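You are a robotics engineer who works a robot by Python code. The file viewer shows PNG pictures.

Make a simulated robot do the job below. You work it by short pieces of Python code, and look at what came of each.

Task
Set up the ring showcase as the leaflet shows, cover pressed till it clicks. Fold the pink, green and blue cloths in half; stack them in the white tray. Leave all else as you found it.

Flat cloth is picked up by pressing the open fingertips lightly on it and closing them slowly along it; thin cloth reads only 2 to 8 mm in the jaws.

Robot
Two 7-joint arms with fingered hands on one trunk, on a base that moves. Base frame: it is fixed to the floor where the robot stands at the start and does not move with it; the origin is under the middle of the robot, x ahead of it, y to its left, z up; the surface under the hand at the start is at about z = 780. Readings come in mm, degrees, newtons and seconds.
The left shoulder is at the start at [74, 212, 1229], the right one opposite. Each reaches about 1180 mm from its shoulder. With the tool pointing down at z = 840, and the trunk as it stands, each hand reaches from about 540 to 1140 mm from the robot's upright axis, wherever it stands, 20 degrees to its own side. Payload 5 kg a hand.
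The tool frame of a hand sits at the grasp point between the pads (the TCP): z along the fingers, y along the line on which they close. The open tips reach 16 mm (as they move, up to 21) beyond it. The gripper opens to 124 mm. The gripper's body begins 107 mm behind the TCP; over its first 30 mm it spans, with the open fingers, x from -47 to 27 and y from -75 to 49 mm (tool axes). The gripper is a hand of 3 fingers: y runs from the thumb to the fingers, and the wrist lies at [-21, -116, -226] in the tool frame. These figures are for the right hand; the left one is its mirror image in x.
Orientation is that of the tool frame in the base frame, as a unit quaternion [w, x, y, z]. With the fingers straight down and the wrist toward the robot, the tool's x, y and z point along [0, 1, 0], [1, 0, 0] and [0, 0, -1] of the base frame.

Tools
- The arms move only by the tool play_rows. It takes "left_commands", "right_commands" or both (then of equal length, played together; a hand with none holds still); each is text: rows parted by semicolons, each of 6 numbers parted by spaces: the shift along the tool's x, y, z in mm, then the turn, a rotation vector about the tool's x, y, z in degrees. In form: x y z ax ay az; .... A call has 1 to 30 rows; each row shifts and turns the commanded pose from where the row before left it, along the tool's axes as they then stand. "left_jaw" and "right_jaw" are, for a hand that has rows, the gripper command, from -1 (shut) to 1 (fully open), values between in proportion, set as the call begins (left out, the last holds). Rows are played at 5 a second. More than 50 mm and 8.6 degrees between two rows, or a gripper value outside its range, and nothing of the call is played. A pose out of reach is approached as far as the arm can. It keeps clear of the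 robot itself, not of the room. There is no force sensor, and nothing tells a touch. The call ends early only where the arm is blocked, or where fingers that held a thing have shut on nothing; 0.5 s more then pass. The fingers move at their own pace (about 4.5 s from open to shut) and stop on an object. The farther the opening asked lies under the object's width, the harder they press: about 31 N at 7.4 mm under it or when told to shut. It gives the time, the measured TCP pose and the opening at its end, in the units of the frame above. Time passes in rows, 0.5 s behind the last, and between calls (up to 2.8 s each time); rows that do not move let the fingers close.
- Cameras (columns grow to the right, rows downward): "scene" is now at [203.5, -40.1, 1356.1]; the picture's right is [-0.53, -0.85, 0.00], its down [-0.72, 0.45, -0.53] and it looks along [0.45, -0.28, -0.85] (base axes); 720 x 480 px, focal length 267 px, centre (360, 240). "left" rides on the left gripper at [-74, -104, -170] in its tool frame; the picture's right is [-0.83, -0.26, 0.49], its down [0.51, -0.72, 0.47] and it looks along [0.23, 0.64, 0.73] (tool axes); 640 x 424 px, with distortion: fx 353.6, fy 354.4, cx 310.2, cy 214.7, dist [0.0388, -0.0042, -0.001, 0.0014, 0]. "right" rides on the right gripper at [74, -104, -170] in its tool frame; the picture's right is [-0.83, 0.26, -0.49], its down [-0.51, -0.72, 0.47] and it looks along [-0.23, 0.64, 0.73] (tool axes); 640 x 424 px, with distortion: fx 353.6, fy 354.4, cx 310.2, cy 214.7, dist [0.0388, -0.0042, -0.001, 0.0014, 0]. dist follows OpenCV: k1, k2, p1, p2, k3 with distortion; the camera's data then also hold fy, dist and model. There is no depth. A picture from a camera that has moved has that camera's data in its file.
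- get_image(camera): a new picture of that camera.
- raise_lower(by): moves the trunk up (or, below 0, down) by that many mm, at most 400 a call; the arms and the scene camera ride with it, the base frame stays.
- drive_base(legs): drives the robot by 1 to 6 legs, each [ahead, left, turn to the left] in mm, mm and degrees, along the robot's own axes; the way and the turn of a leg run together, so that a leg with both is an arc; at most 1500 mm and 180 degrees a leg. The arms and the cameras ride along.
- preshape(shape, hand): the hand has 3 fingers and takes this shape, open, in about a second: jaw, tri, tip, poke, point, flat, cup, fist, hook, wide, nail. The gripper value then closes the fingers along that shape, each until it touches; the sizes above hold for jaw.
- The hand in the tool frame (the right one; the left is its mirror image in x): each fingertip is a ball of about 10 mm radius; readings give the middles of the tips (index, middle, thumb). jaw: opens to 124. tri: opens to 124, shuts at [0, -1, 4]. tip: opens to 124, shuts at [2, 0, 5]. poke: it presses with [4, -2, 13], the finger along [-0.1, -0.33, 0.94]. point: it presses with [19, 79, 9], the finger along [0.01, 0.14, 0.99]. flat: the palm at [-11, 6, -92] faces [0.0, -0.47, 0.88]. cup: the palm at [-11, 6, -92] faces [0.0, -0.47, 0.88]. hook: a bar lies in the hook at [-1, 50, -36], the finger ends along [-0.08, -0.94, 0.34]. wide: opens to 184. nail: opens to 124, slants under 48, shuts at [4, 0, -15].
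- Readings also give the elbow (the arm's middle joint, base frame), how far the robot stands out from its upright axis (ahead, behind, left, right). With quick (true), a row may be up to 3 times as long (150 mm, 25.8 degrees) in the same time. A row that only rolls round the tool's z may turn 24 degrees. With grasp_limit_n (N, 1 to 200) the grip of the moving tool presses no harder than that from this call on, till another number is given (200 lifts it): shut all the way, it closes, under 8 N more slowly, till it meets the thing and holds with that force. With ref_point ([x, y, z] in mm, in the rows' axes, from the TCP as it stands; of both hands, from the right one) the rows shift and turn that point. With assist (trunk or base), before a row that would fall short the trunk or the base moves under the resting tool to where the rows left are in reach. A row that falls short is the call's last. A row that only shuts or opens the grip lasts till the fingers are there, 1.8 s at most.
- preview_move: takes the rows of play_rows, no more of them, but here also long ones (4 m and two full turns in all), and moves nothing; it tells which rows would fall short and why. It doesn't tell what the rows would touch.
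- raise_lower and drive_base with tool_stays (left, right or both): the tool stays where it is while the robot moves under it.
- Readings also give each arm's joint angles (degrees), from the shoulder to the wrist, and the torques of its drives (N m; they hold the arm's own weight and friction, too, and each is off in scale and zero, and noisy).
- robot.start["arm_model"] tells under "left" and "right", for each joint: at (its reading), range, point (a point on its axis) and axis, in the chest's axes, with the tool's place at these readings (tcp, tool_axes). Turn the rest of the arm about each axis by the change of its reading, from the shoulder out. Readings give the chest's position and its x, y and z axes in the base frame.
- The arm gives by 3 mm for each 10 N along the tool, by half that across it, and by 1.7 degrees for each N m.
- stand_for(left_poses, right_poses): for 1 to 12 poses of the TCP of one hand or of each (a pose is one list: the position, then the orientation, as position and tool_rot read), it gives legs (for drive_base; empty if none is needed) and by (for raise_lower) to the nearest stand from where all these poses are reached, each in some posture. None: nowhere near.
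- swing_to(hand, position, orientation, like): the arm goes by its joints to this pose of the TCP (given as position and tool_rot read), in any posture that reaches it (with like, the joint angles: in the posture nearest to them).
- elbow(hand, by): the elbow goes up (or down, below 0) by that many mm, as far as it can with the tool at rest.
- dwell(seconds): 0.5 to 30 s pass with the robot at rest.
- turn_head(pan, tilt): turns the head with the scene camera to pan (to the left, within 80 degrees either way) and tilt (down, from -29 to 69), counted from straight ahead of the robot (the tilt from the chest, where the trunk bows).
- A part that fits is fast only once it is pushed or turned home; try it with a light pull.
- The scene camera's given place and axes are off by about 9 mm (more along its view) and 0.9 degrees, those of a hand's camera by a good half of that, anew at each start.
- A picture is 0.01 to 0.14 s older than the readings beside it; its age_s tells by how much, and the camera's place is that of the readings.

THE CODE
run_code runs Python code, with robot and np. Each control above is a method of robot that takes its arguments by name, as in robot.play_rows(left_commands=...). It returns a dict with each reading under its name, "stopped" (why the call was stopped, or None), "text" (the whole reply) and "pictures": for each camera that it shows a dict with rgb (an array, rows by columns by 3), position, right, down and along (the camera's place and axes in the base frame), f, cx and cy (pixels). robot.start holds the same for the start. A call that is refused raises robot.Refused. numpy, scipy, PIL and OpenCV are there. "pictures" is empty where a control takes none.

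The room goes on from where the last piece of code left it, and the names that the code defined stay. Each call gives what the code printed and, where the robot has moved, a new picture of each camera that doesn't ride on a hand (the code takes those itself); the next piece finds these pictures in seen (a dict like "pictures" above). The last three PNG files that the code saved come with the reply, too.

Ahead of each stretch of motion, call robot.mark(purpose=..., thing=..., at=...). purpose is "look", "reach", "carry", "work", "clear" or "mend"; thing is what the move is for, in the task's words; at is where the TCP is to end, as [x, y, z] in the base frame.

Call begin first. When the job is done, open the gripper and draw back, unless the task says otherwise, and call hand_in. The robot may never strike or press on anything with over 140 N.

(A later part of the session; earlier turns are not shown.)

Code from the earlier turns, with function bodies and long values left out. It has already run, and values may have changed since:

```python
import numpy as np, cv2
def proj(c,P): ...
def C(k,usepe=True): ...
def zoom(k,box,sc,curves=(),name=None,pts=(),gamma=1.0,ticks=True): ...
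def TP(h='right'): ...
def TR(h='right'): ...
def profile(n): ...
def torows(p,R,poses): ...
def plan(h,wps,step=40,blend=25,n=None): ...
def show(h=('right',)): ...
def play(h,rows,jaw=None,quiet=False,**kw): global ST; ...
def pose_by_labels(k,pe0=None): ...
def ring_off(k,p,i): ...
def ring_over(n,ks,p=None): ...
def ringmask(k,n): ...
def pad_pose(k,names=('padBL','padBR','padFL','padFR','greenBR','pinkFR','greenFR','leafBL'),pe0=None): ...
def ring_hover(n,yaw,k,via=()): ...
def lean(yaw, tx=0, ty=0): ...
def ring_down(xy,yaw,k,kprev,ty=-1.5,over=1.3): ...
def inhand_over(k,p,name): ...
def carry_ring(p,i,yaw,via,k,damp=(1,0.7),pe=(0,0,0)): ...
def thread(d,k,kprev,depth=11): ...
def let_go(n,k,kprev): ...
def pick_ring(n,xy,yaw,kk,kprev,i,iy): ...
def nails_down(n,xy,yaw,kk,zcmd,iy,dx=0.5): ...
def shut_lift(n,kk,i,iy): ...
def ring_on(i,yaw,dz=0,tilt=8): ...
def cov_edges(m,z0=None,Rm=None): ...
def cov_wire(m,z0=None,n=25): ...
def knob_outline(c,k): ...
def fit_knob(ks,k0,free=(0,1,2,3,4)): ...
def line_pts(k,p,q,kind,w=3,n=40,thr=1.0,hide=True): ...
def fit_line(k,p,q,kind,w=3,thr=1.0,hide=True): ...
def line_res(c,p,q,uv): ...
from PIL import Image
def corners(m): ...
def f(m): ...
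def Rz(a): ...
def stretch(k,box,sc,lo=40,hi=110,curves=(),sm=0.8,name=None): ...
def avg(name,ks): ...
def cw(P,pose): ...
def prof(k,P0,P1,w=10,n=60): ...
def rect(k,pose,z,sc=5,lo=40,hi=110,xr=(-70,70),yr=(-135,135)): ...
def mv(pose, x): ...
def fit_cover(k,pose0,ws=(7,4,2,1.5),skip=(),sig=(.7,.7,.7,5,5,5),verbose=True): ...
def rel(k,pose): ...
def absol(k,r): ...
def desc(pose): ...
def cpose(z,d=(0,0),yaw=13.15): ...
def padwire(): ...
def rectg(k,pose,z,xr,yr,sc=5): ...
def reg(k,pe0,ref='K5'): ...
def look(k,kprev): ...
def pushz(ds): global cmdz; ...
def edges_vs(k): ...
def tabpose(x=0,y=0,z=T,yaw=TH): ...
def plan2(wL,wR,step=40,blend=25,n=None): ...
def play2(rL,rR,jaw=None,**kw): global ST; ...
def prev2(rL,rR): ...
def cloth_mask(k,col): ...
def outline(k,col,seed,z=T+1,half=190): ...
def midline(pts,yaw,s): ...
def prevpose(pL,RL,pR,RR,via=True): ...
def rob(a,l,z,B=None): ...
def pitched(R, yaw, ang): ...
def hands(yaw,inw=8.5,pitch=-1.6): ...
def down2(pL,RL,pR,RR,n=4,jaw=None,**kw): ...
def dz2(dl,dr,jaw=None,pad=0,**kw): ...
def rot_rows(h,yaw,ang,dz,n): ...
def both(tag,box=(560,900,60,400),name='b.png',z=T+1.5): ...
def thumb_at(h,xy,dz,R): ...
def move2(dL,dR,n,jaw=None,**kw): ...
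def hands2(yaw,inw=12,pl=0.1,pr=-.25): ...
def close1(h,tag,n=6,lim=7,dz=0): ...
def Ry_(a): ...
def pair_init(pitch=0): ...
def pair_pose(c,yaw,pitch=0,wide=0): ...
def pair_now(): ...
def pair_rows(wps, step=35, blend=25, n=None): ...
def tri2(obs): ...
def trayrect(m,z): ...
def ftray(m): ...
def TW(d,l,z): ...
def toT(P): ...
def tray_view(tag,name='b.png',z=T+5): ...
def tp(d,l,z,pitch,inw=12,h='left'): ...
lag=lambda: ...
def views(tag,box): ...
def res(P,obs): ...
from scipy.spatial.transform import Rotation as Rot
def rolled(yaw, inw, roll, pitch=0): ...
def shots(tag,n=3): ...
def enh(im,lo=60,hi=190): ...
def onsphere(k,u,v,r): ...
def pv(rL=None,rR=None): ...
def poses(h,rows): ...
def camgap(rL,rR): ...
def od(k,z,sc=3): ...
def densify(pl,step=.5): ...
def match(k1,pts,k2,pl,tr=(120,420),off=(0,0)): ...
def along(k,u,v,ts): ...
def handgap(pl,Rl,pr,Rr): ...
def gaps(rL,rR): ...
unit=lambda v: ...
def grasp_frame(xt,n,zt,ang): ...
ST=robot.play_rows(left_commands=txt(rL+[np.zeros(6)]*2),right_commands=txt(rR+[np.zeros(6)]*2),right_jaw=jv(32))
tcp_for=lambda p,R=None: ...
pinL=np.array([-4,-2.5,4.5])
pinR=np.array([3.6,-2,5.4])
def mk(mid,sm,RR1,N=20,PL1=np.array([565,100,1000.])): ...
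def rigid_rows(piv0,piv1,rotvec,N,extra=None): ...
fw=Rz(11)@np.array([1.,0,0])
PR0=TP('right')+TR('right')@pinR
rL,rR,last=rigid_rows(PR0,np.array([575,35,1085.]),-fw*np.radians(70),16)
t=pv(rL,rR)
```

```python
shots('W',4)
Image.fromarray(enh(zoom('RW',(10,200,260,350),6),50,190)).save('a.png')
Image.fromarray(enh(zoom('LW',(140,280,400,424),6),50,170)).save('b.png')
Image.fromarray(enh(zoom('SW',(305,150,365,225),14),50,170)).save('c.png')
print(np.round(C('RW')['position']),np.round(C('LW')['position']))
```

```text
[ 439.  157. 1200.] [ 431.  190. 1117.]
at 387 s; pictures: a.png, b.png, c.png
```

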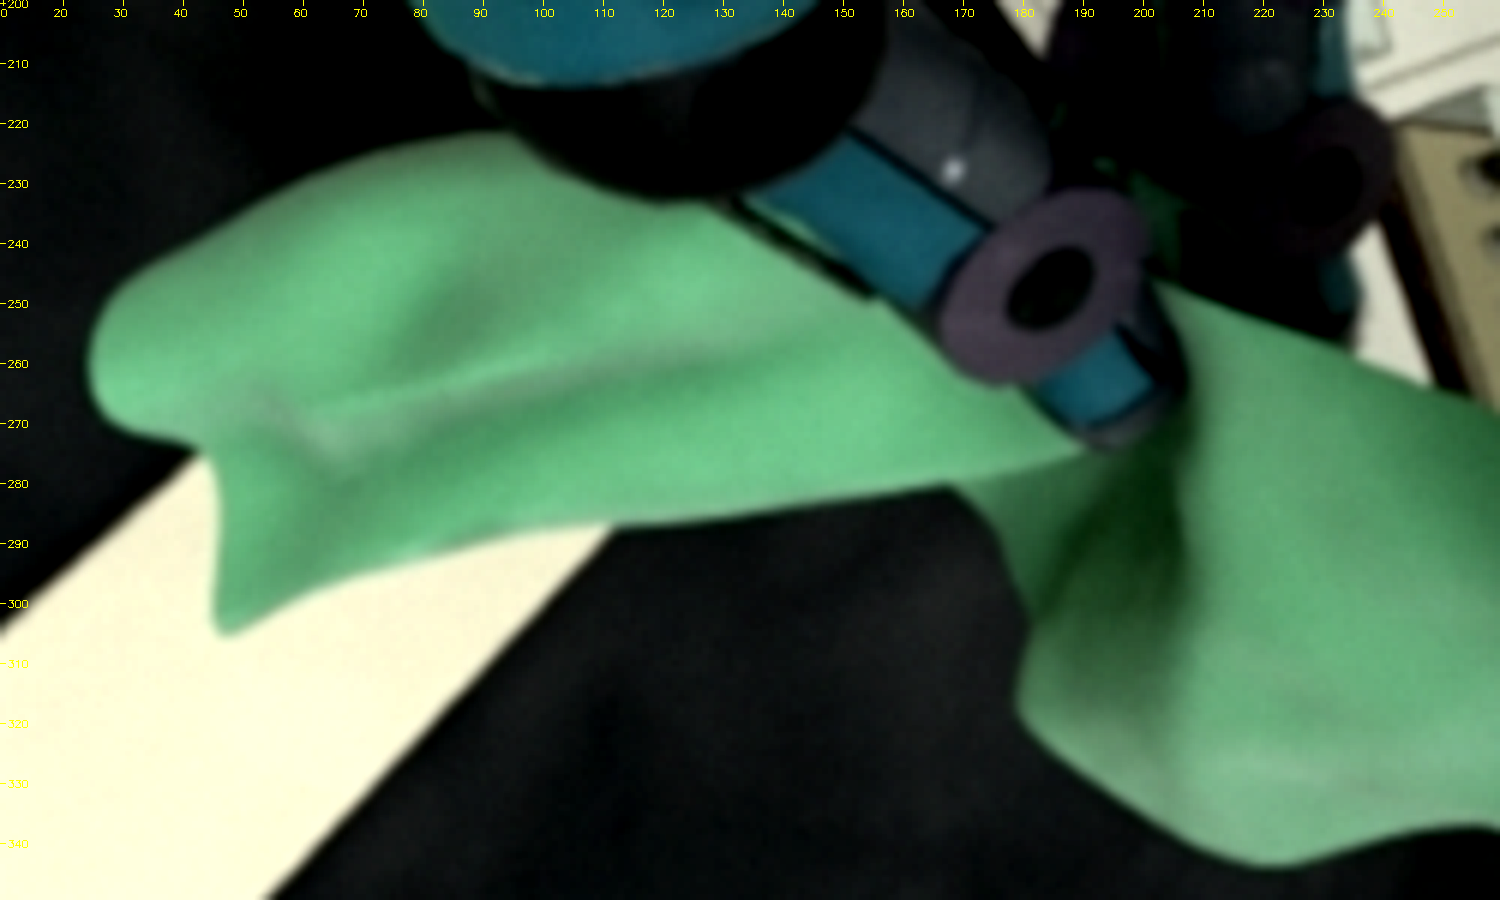

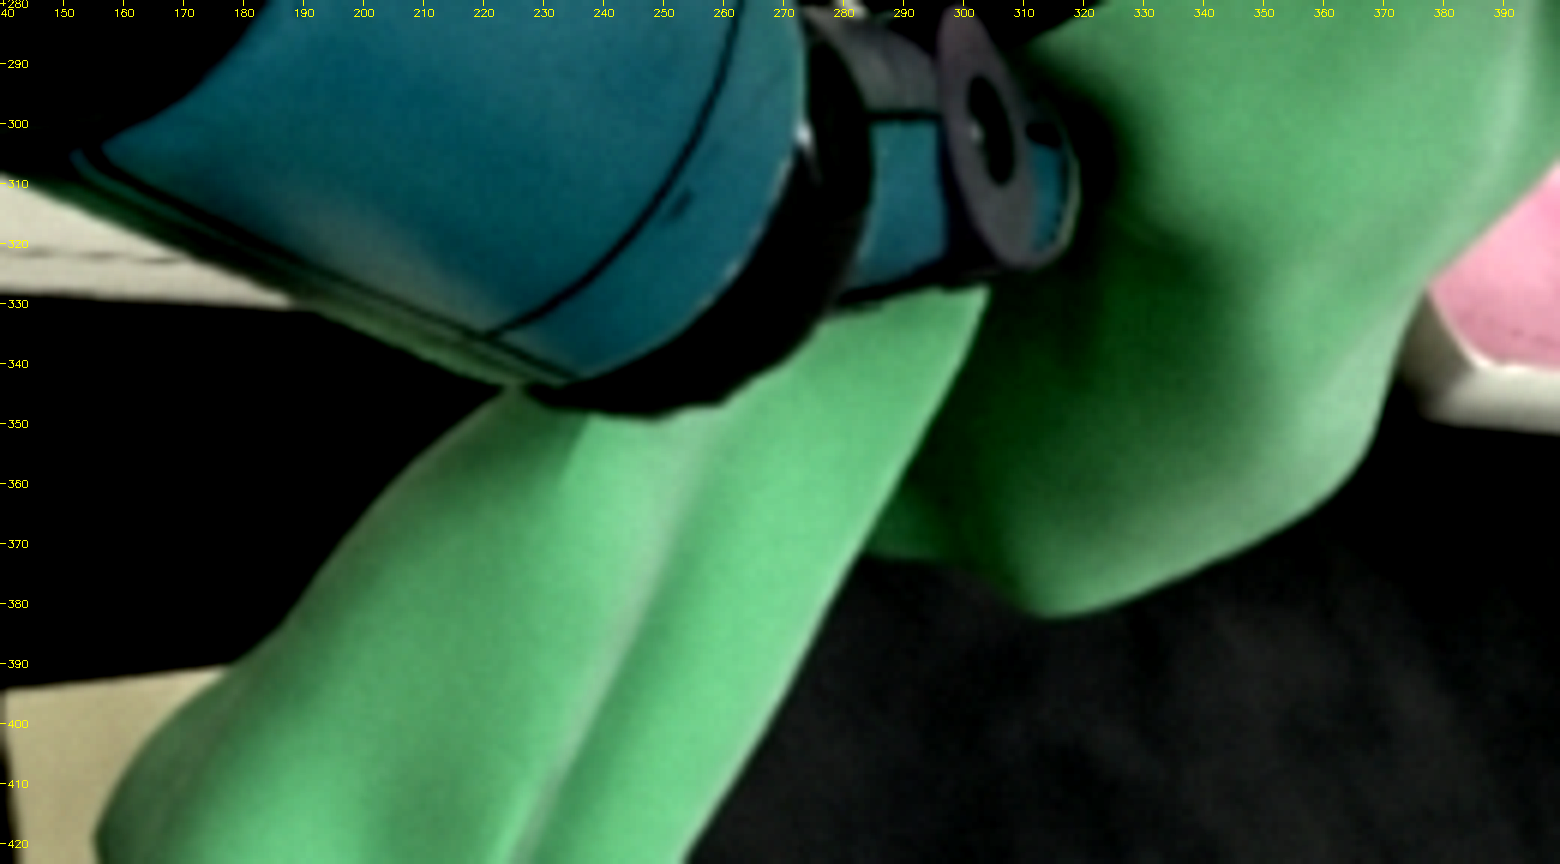

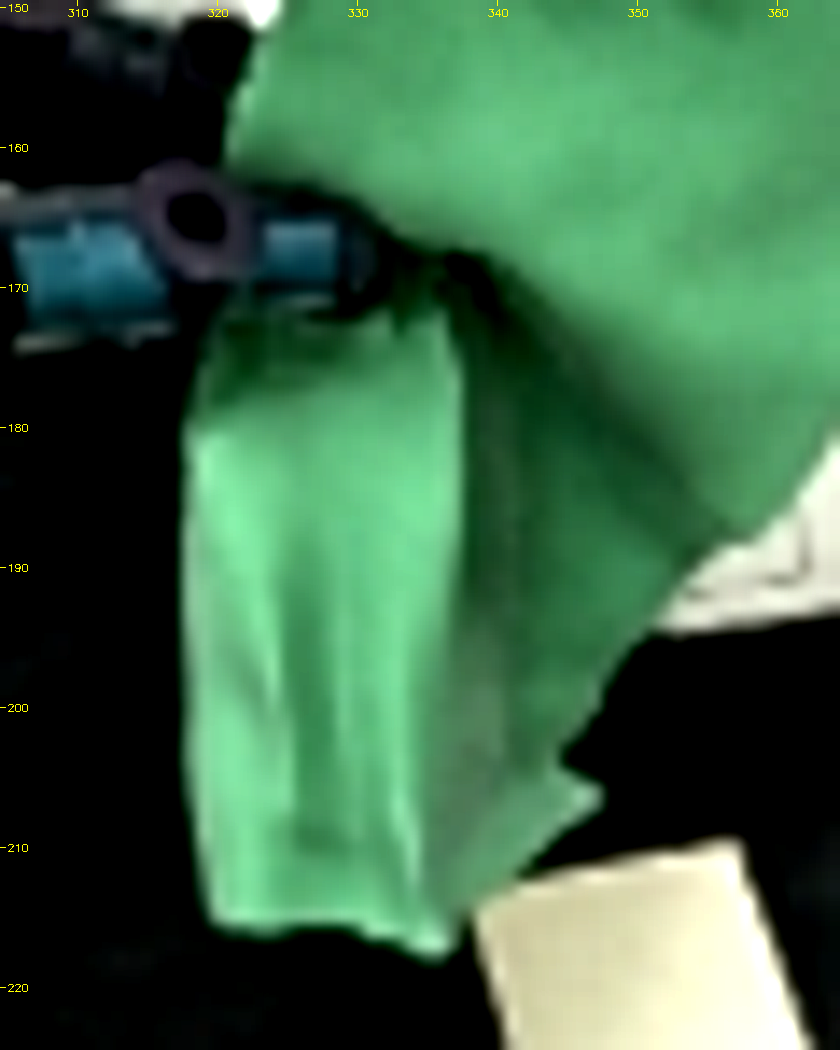

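```python
PL0=TP('left')+TR('left')@pinL;PR0=TP('right')+TR('right')@pinR;dv=unit(PL0-PR0);print(PL0.round(),PR0.round(),np.linalg.norm(PL0-PR0),dv.round(2))
for o in ([('RW',30,270),('SW',322,215.5)],[('RW',47,305),('SW',336,217.5)]):
    P=tri2(o);print(P.round(),res(P,o),round(np.linalg.norm(P-PL0)),round(np.linalg.norm(P-PR0)))
d_=TR('left').T@dv
play('left',[np.zeros(6)]*3+[np.r_[d_*s,0,0,0] for s in (3,5,6,6,5)],0,grasp_limit_n=2);show(('right',))
shots('X',1)
Image.fromarray(np.hstack([enh(zoom('LX',(140,170,470,424),2.8),20,190),enh(zoom('RX',(10,170,340,424),2.8),20,190)])).save('a.png')
Image.fromarray(enh(zoom('SX',(270,110,410,250),6),20,200)).save('b.png')
```

```text
[ 570.   59. 1019.] [ 574.   35. 1085.] 70.15020130836899 [-0.1  0.3 -0.9]
[519.  83. 904.] [[-0.4, -0.1], [0.1, -0.1]] 129 196
[518.  51. 894.] [[2.7, 0.7], [-0.5, 0.4]] 136 200
left t 391.7 p [570.1  71.5 997.4] yaw 8.7 z-axis [0.185, -0.948, -0.259] gap 0.0 [[-9.2, 5.1, 6.3], [15.7, 2.3, 4.9], [0.5, -13.7, 4.4]] q [86.1, 47.0, -74.8, 106.6, 33.2, -5.2, 107.9] tau [28.11, 8.89, 19.17, -0.87, -0.46, 0.56, 0.12] stopped None
right t 391.7 p [ 576.5   36.3 1088.8] yaw 18.4 z-axis [0.109, -0.563, -0.819] gap 0.0 [[7.5, 7.6, 5.7], [-14.9, 2.7, 4.2], [-1.3, -7.8, 4.4]] q [136.3, 26.7, -103.9, 105.3, 62.4, -96.4, 56.9] tau [46.02, 0.03, 23.39, -3.04, -2.44, -1.65, 0.02] stopped None
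at 392 s; pictures: scene, a.png, b.png
```

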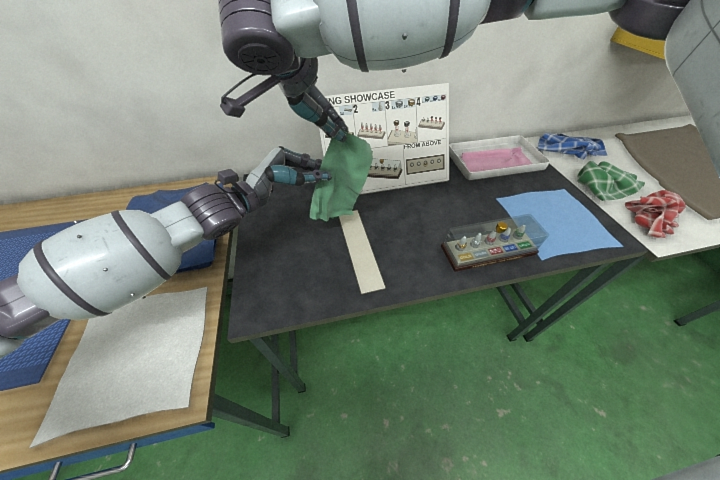

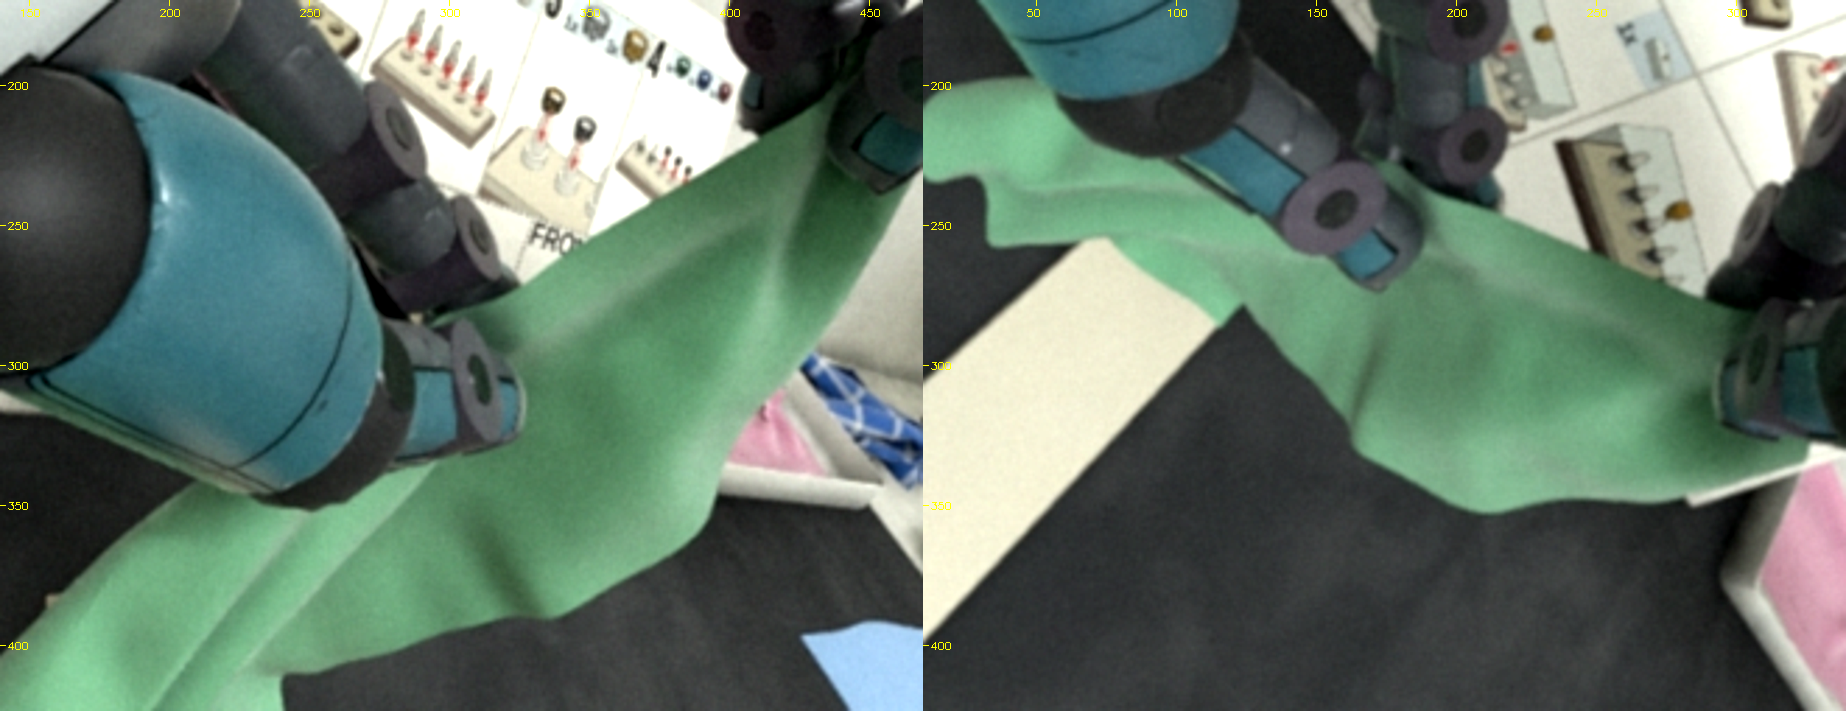

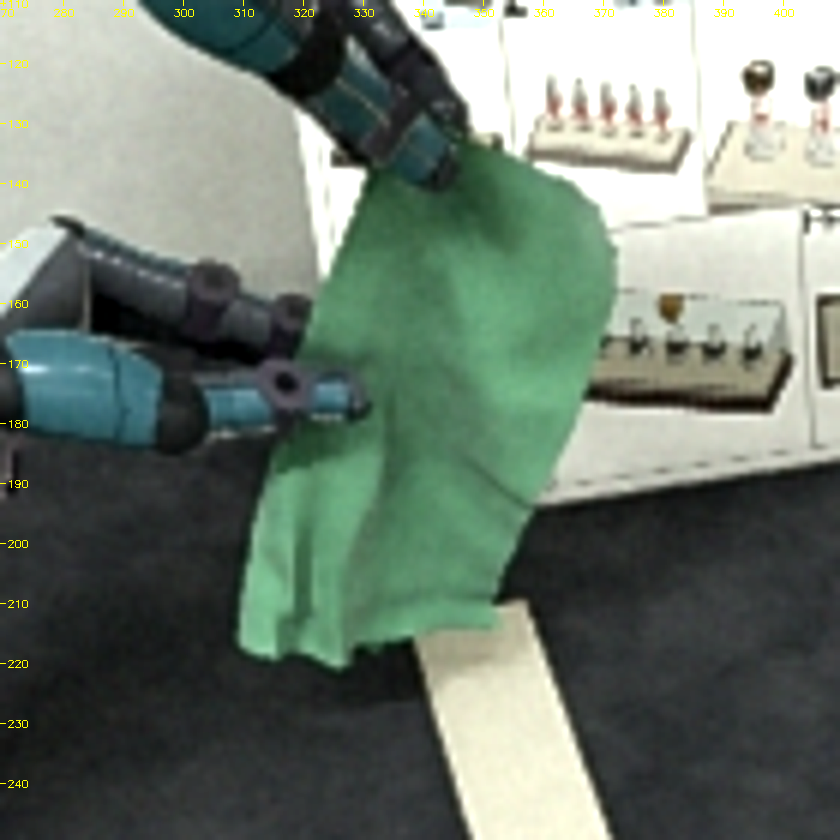

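```python
play('left',[np.zeros(6)]*3,10,grasp_limit_n=200);show(('right',))
shots('Y',1)
Image.fromarray(np.hstack([enh(zoom('LY',(140,170,470,424),2.8),20,190),enh(zoom('RY',(10,170,340,424),2.8),20,190)])).save('a.png')
Image.fromarray(enh(zoom('SY',(270,110,410,250),6),20,200)).save('b.png')
```

```text
left t 394.0 p [570.3  72.5 994.7] yaw 8.7 z-axis [0.185, -0.948, -0.259] gap 9.0 [[-8.9, 11.1, 4.0], [15.5, 12.7, 4.0], [0.5, -12.1, 3.3]] q [85.9, 47.0, -74.8, 106.4, 33.1, -4.9, 107.9] tau [33.86, 5.6, 23.19, 2.04, -0.04, 2.22, 0.47] stopped None
right t 394.0 p [ 576.9   36.2 1091.1] yaw 18.4 z-axis [0.109, -0.563, -0.819] gap 0.0 [[7.5, 7.6, 5.7], [-14.9, 2.7, 4.2], [-1.3, -7.8, 4.4]] q [136.5, 26.7, -103.8, 105.2, 62.5, -96.5, 56.7] tau [41.37, -1.71, 20.47, -2.32, -1.52, -0.43, 0.33] stopped None
at 394 s; pictures: scene, a.png, b.png
```

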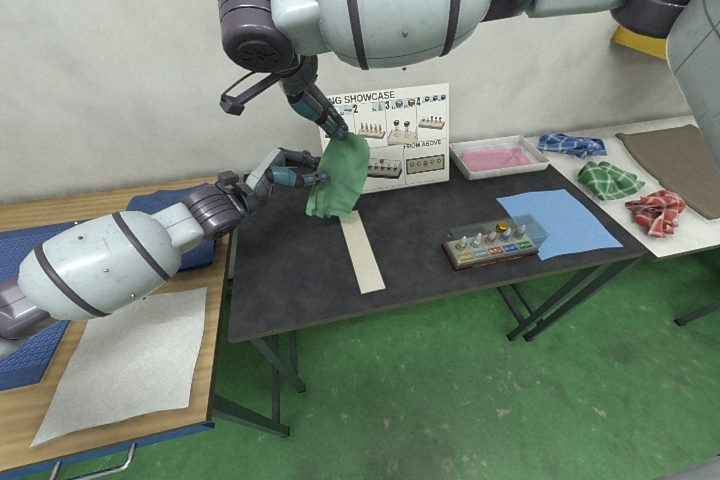

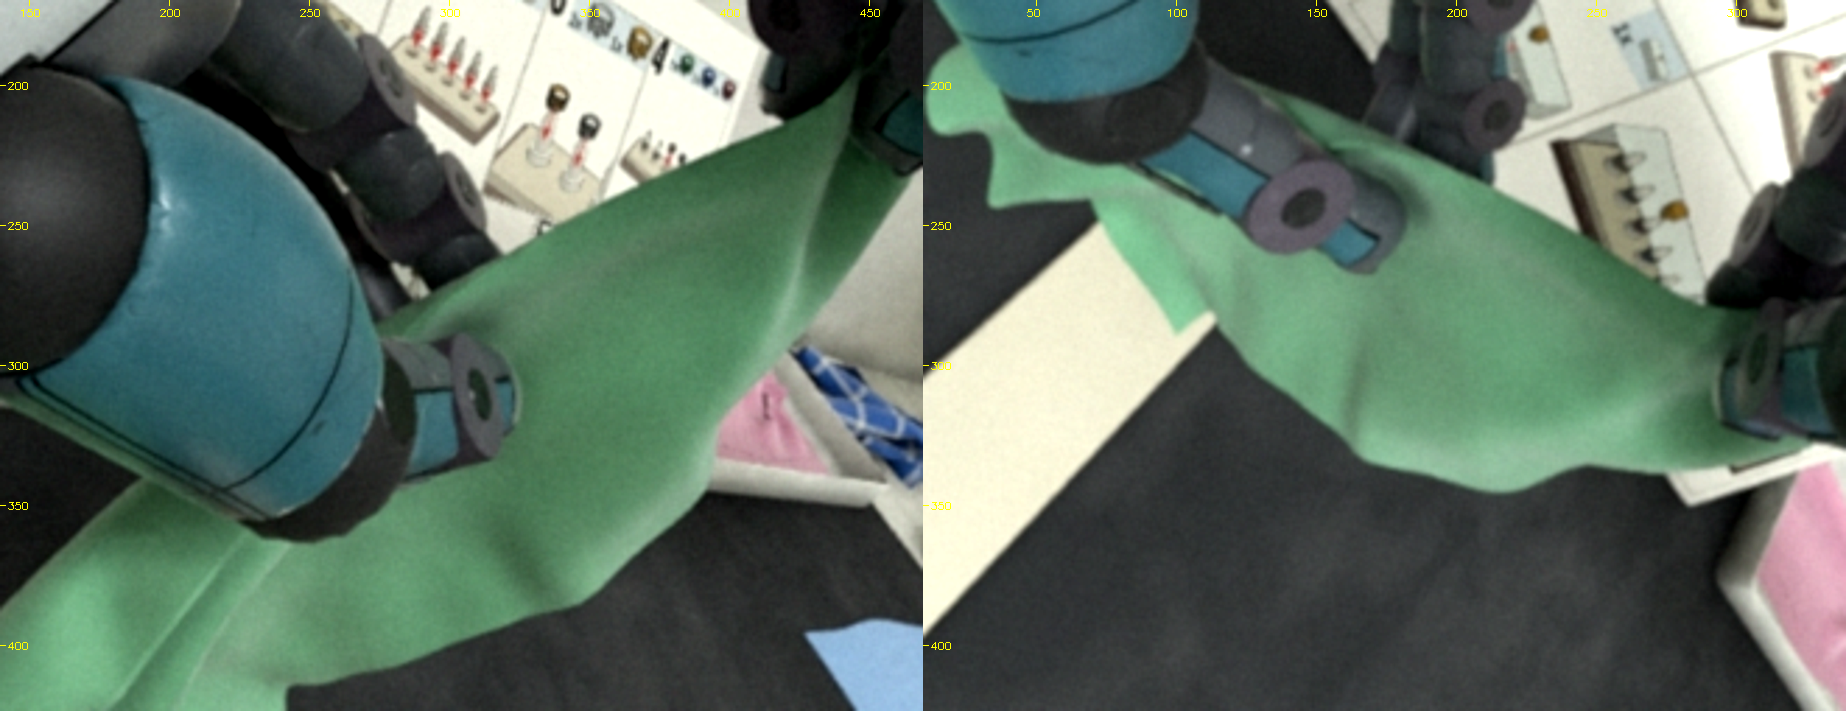

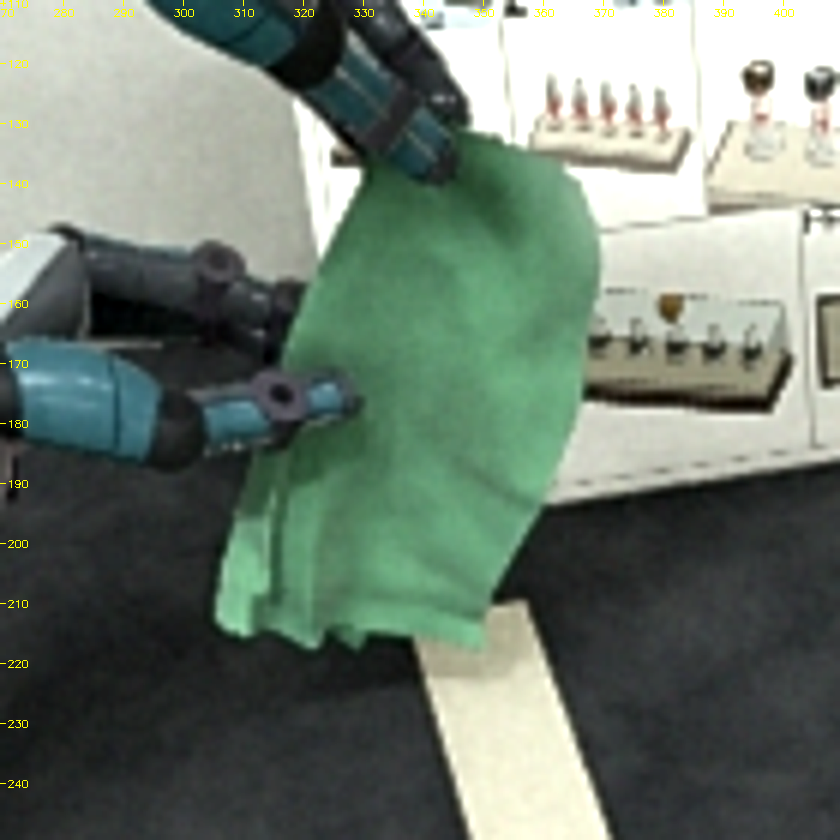

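```python
shots('Z',5)
Image.fromarray(enh(zoom('RZ',(0,170,220,345),6.5),60,190)).save('a.png')
Image.fromarray(enh(zoom('LZ',(110,290,380,424),6),50,170)).save('b.png')
Image.fromarray(enh(zoom('SZ',(298,160,372,228),16),60,170)).save('c.png')
```

```text
at 397 s; pictures: a.png, b.png, c.png
```

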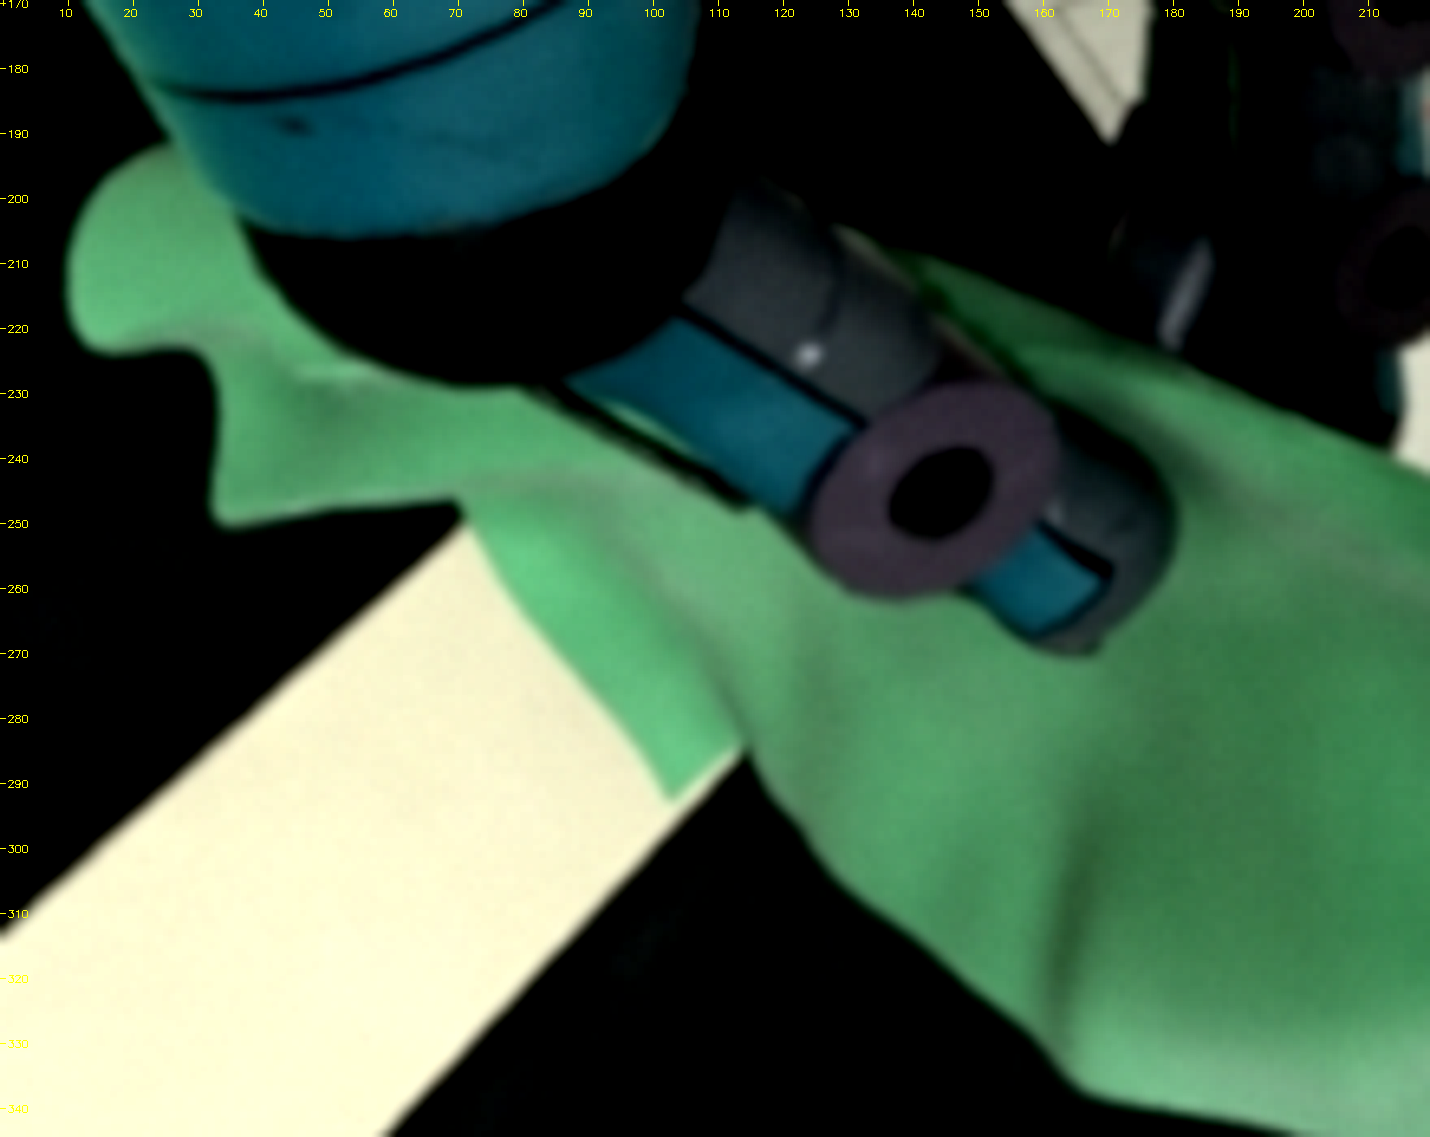

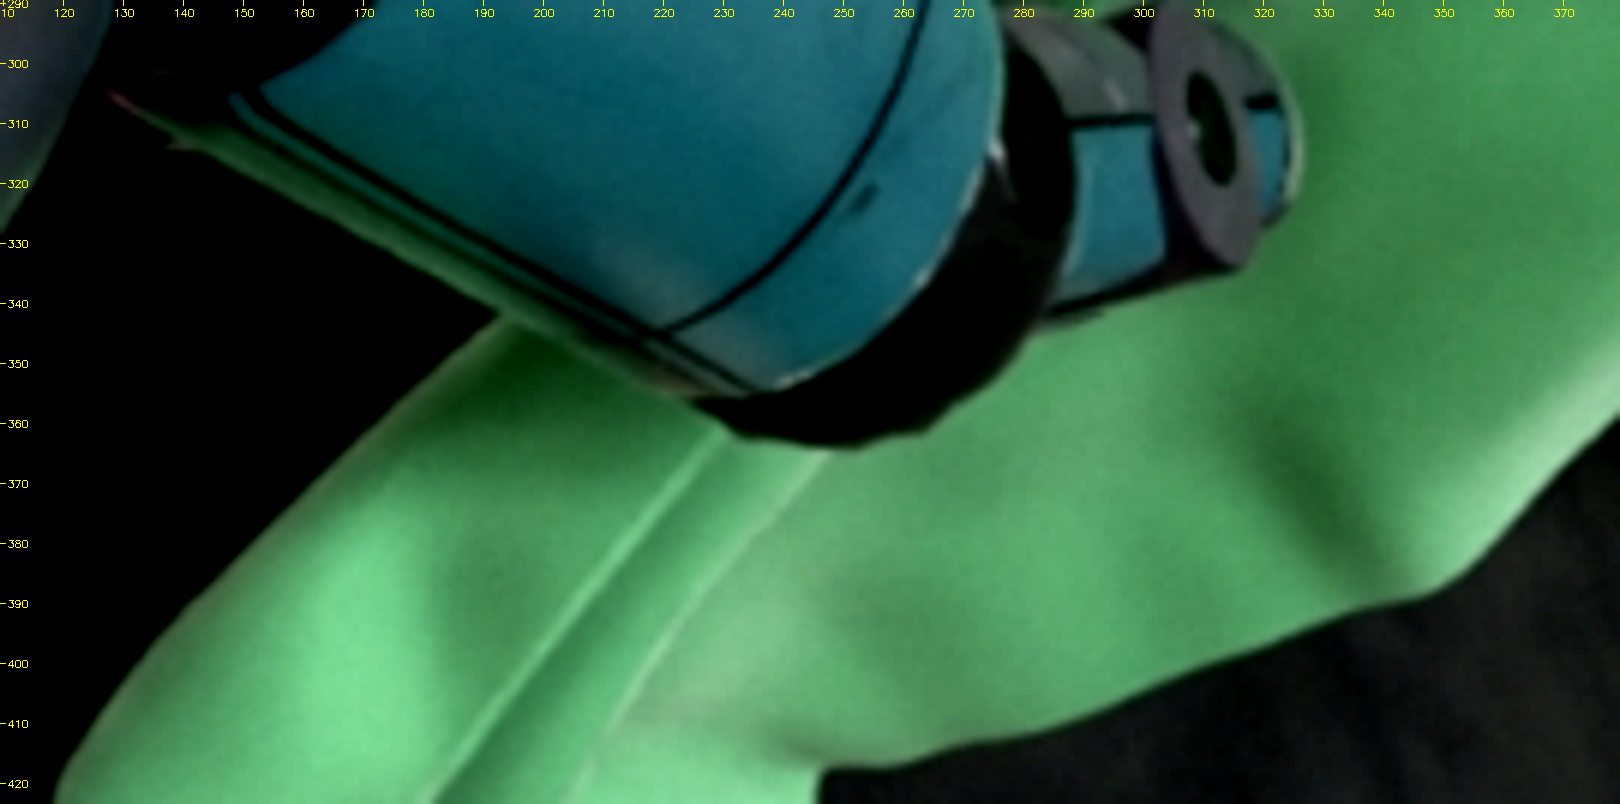

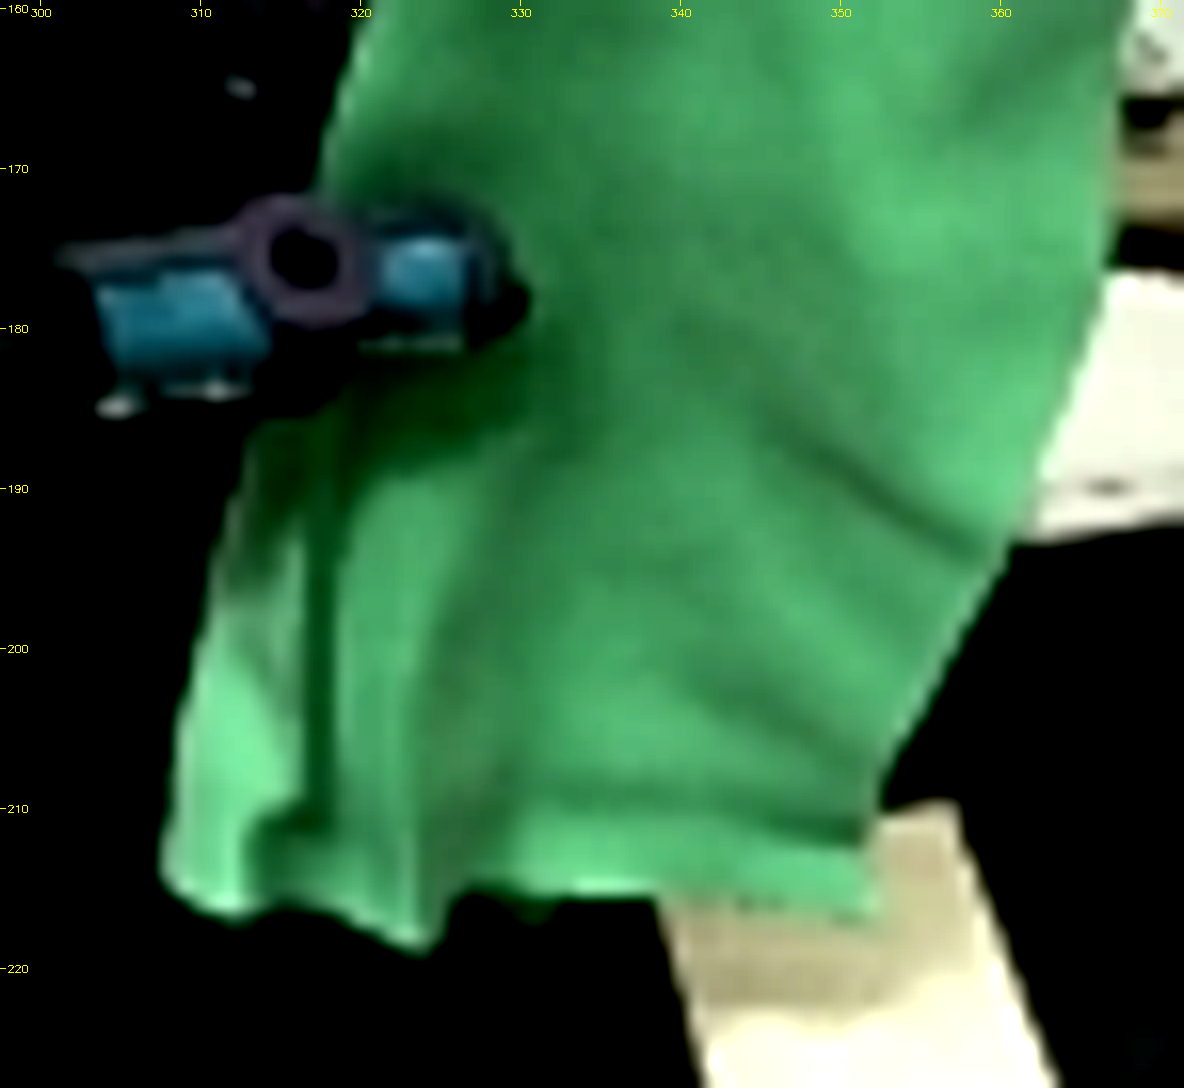

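```python
PR0=TP('right')+TR('right')@pinR
for n_,o in {'corner':[('RZ',103,293),('SZ',352.7,217)],'ridge':[('RZ',33,250),('SZ',323.5,219)],'valley':[('RZ',31,225),('SZ',316,216)],'tube':[('RZ',13,222),('SZ',311.5,217)],'tubeL':[('RZ',13,200),('SZ',307.7,214.5)],'v2':[('RZ',71,249),('SZ',330,215)]}.items():
    P=tri2(o);print(n_,P.round(),res(P,o),round(np.linalg.norm(P-PR0)),proj(C('LZ'),P).round())
along('SZ',331,216.7,range(640,780,20))
```

```text
corner [574.  11. 839.] [[1.9, 0.5], [-0.4, 0.4]] 247 [[239. 432.]]
ridge [537.  86. 871.] [[1.9, 0.7], [-0.4, 0.3]] 223 [[169. 458.]]
valley [543. 105. 877.] [[1.2, 0.5], [-0.2, 0.2]] 221 [[144. 439.]]
tube [532. 114. 885.] [[0.2, 0.1], [-0.0, 0.0]] 219 [[132. 452.]]
tubeL [541. 126. 885.] [[2.8, 1.4], [-0.6, 0.3]] 222 [[111. 434.]]
v2 [562.  71. 861.] [[0.5, 0.2], [-0.1, 0.1]] 227 [[185. 425.]]
    640 [497.  58. 920.] r 218 [('L', [265.0, 497.0]), ('R', [28.0, 322.0])]
    660 [512.  60. 906.] r 229 [('L', [243.0, 479.0]), ('R', [39.0, 303.0])]
    680 [526.  63. 892.] r 240 [('L', [224.0, 463.0]), ('R', [49.0, 286.0])]
    700 [540.  65. 878.] r 252 [('L', [207.0, 449.0]), ('R', [58.0, 272.0])]
    720 [554.  67. 863.] r 266 [('L', [192.0, 437.0]), ('R', [65.0, 259.0])]
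    740 [568.  69. 849.] r 280 [('L', [179.0, 426.0]), ('R', [72.0, 247.0])]
    760 [582.  71. 835.] r 294 [('L', [167.0, 417.0]), ('R', [78.0, 237.0])]
at 397 s; pictures: none, as the robot has not moved
```

```python
RV=rolled(72,0,78);tl=np.array([0.3,-28,3.6])
tcpL=lambda p,R:np.array(p,float)-R@tl
wps=[(tcpL([538,88,945],rolled(30,0,76)),rolled(30,0,76)),(tcpL([528,96,908],RV),RV)]
rL=plan('left',wps,24,25,None);t=pv(rL,None);print(len(rL),t[0],gaps(rL,[np.zeros(6)]*len(rL)))
assert t[0].startswith('every')
robot.mark(purpose='mend',thing='green cloth',at=[float(x) for x in wps[-1][0]])
play('left',rL+[np.zeros(6)]*2,34);print(ST['left_elbow'])
shots('a',3)
Image.fromarray(np.hstack([enh(zoom('La',(200,170,530,424),2.8),20,190),enh(zoom('Ra',(0,120,330,374),2.8),20,190)])).save('a.png')
Image.fromarray(enh(zoom('Sa',(270,110,410,250),6),20,200)).save('b.png')
```

```text
17 every row is in reach [67, 71, 77, 84, 90, 96, 102, 108, 115, 122, 129, 136, 144, 152, 159, 165, 166]
left t 400.7 p [533.4 124.2 908.4] yaw 72.0 z-axis [0.93, -0.302, -0.209] gap 32.8 [[-8.5, 25.9, 5.9], [15.9, 26.9, 4.8], [0.2, -28.3, 4.0]] q [35.7, 12.8, -35.6, 119.2, -43.5, -60.9, 134.1] tau [17.83, -3.87, 9.64, 11.33, -1.44, 1.67, 0.44] stopped None
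[-74.0, 282.9, 764.1]
at 401 s; pictures: scene, a.png, b.png
```

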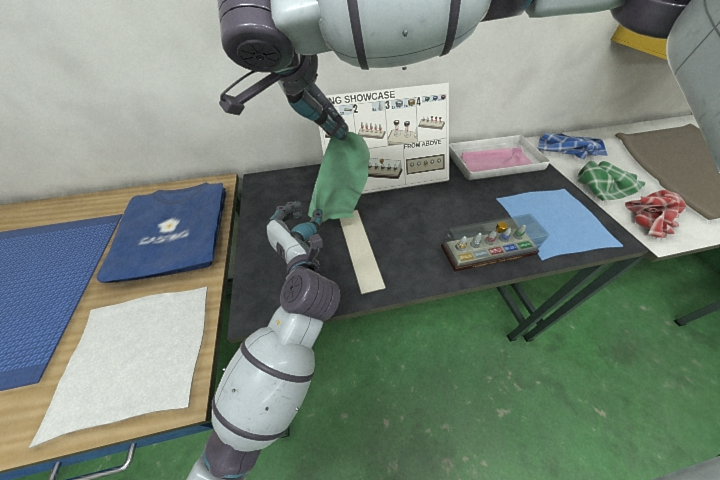

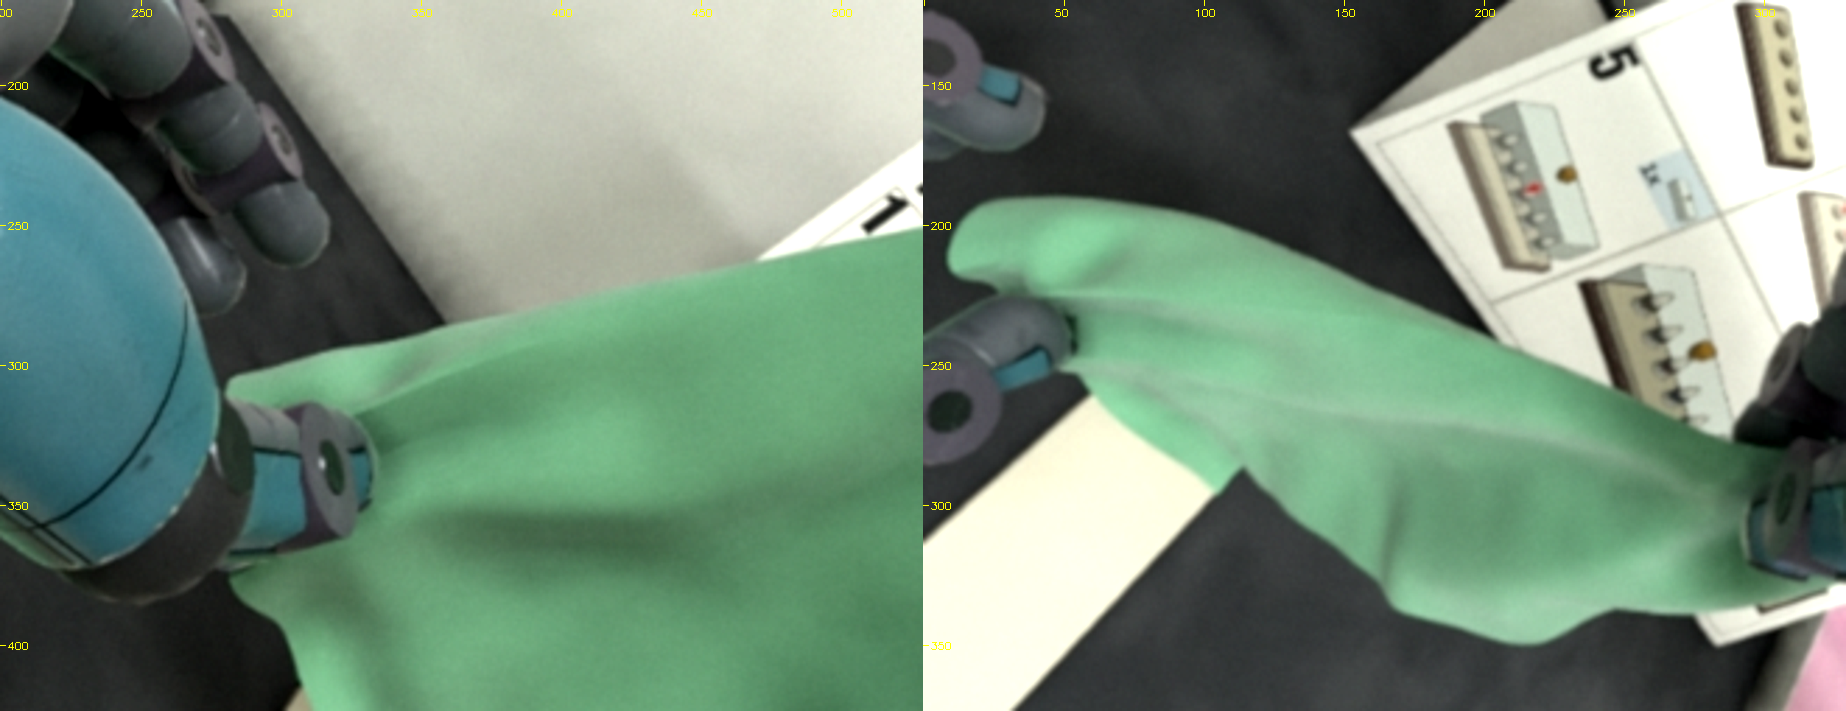

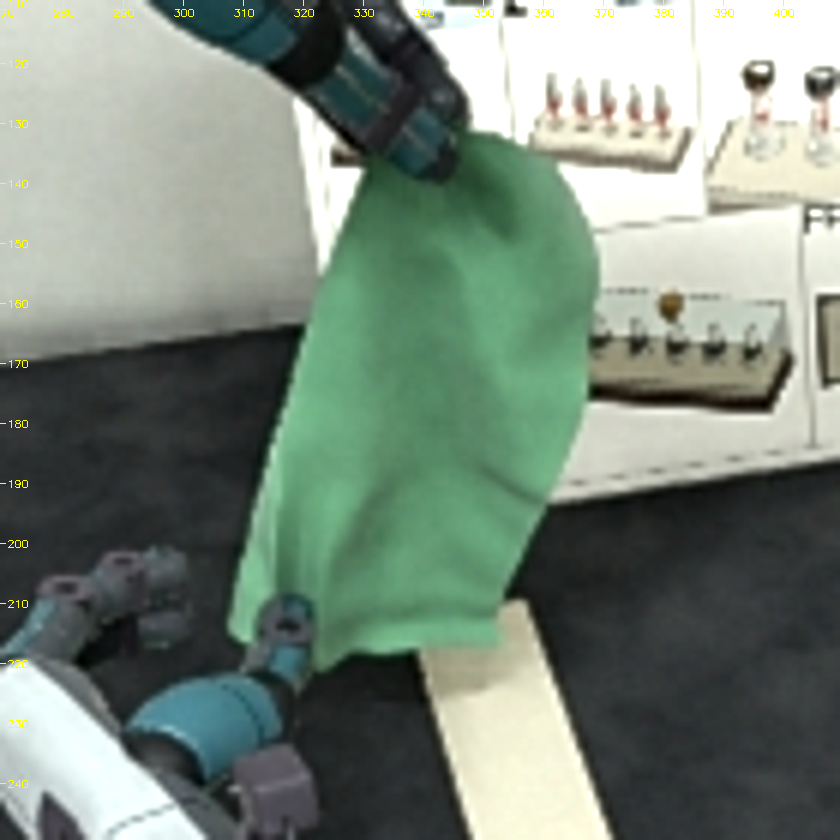

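```python
shots('b',5)
Image.fromarray(enh(zoom('Lb',(270,270,470,424),7),60,175)).save('a.png')
Image.fromarray(enh(zoom('Rb',(0,175,190,320),7),70,185)).save('b.png')
Image.fromarray(enh(zoom('Sb',(298,180,362,228),18),60,170)).save('c.png')
tipL=TP('left')+TR('left')@np.array(ST['left_fingertips'][2]);print(tipL.round(),[proj(C(k),tipL).round(1) for k in ('Lb','Rb','Sb')])
```

```text
[528.  96. 907.] [array([[315.3, 331. ]]), array([[ 36.3, 246.4]]), array([[316.9, 211.5]])]
at 404 s; pictures: a.png, b.png, c.png
```

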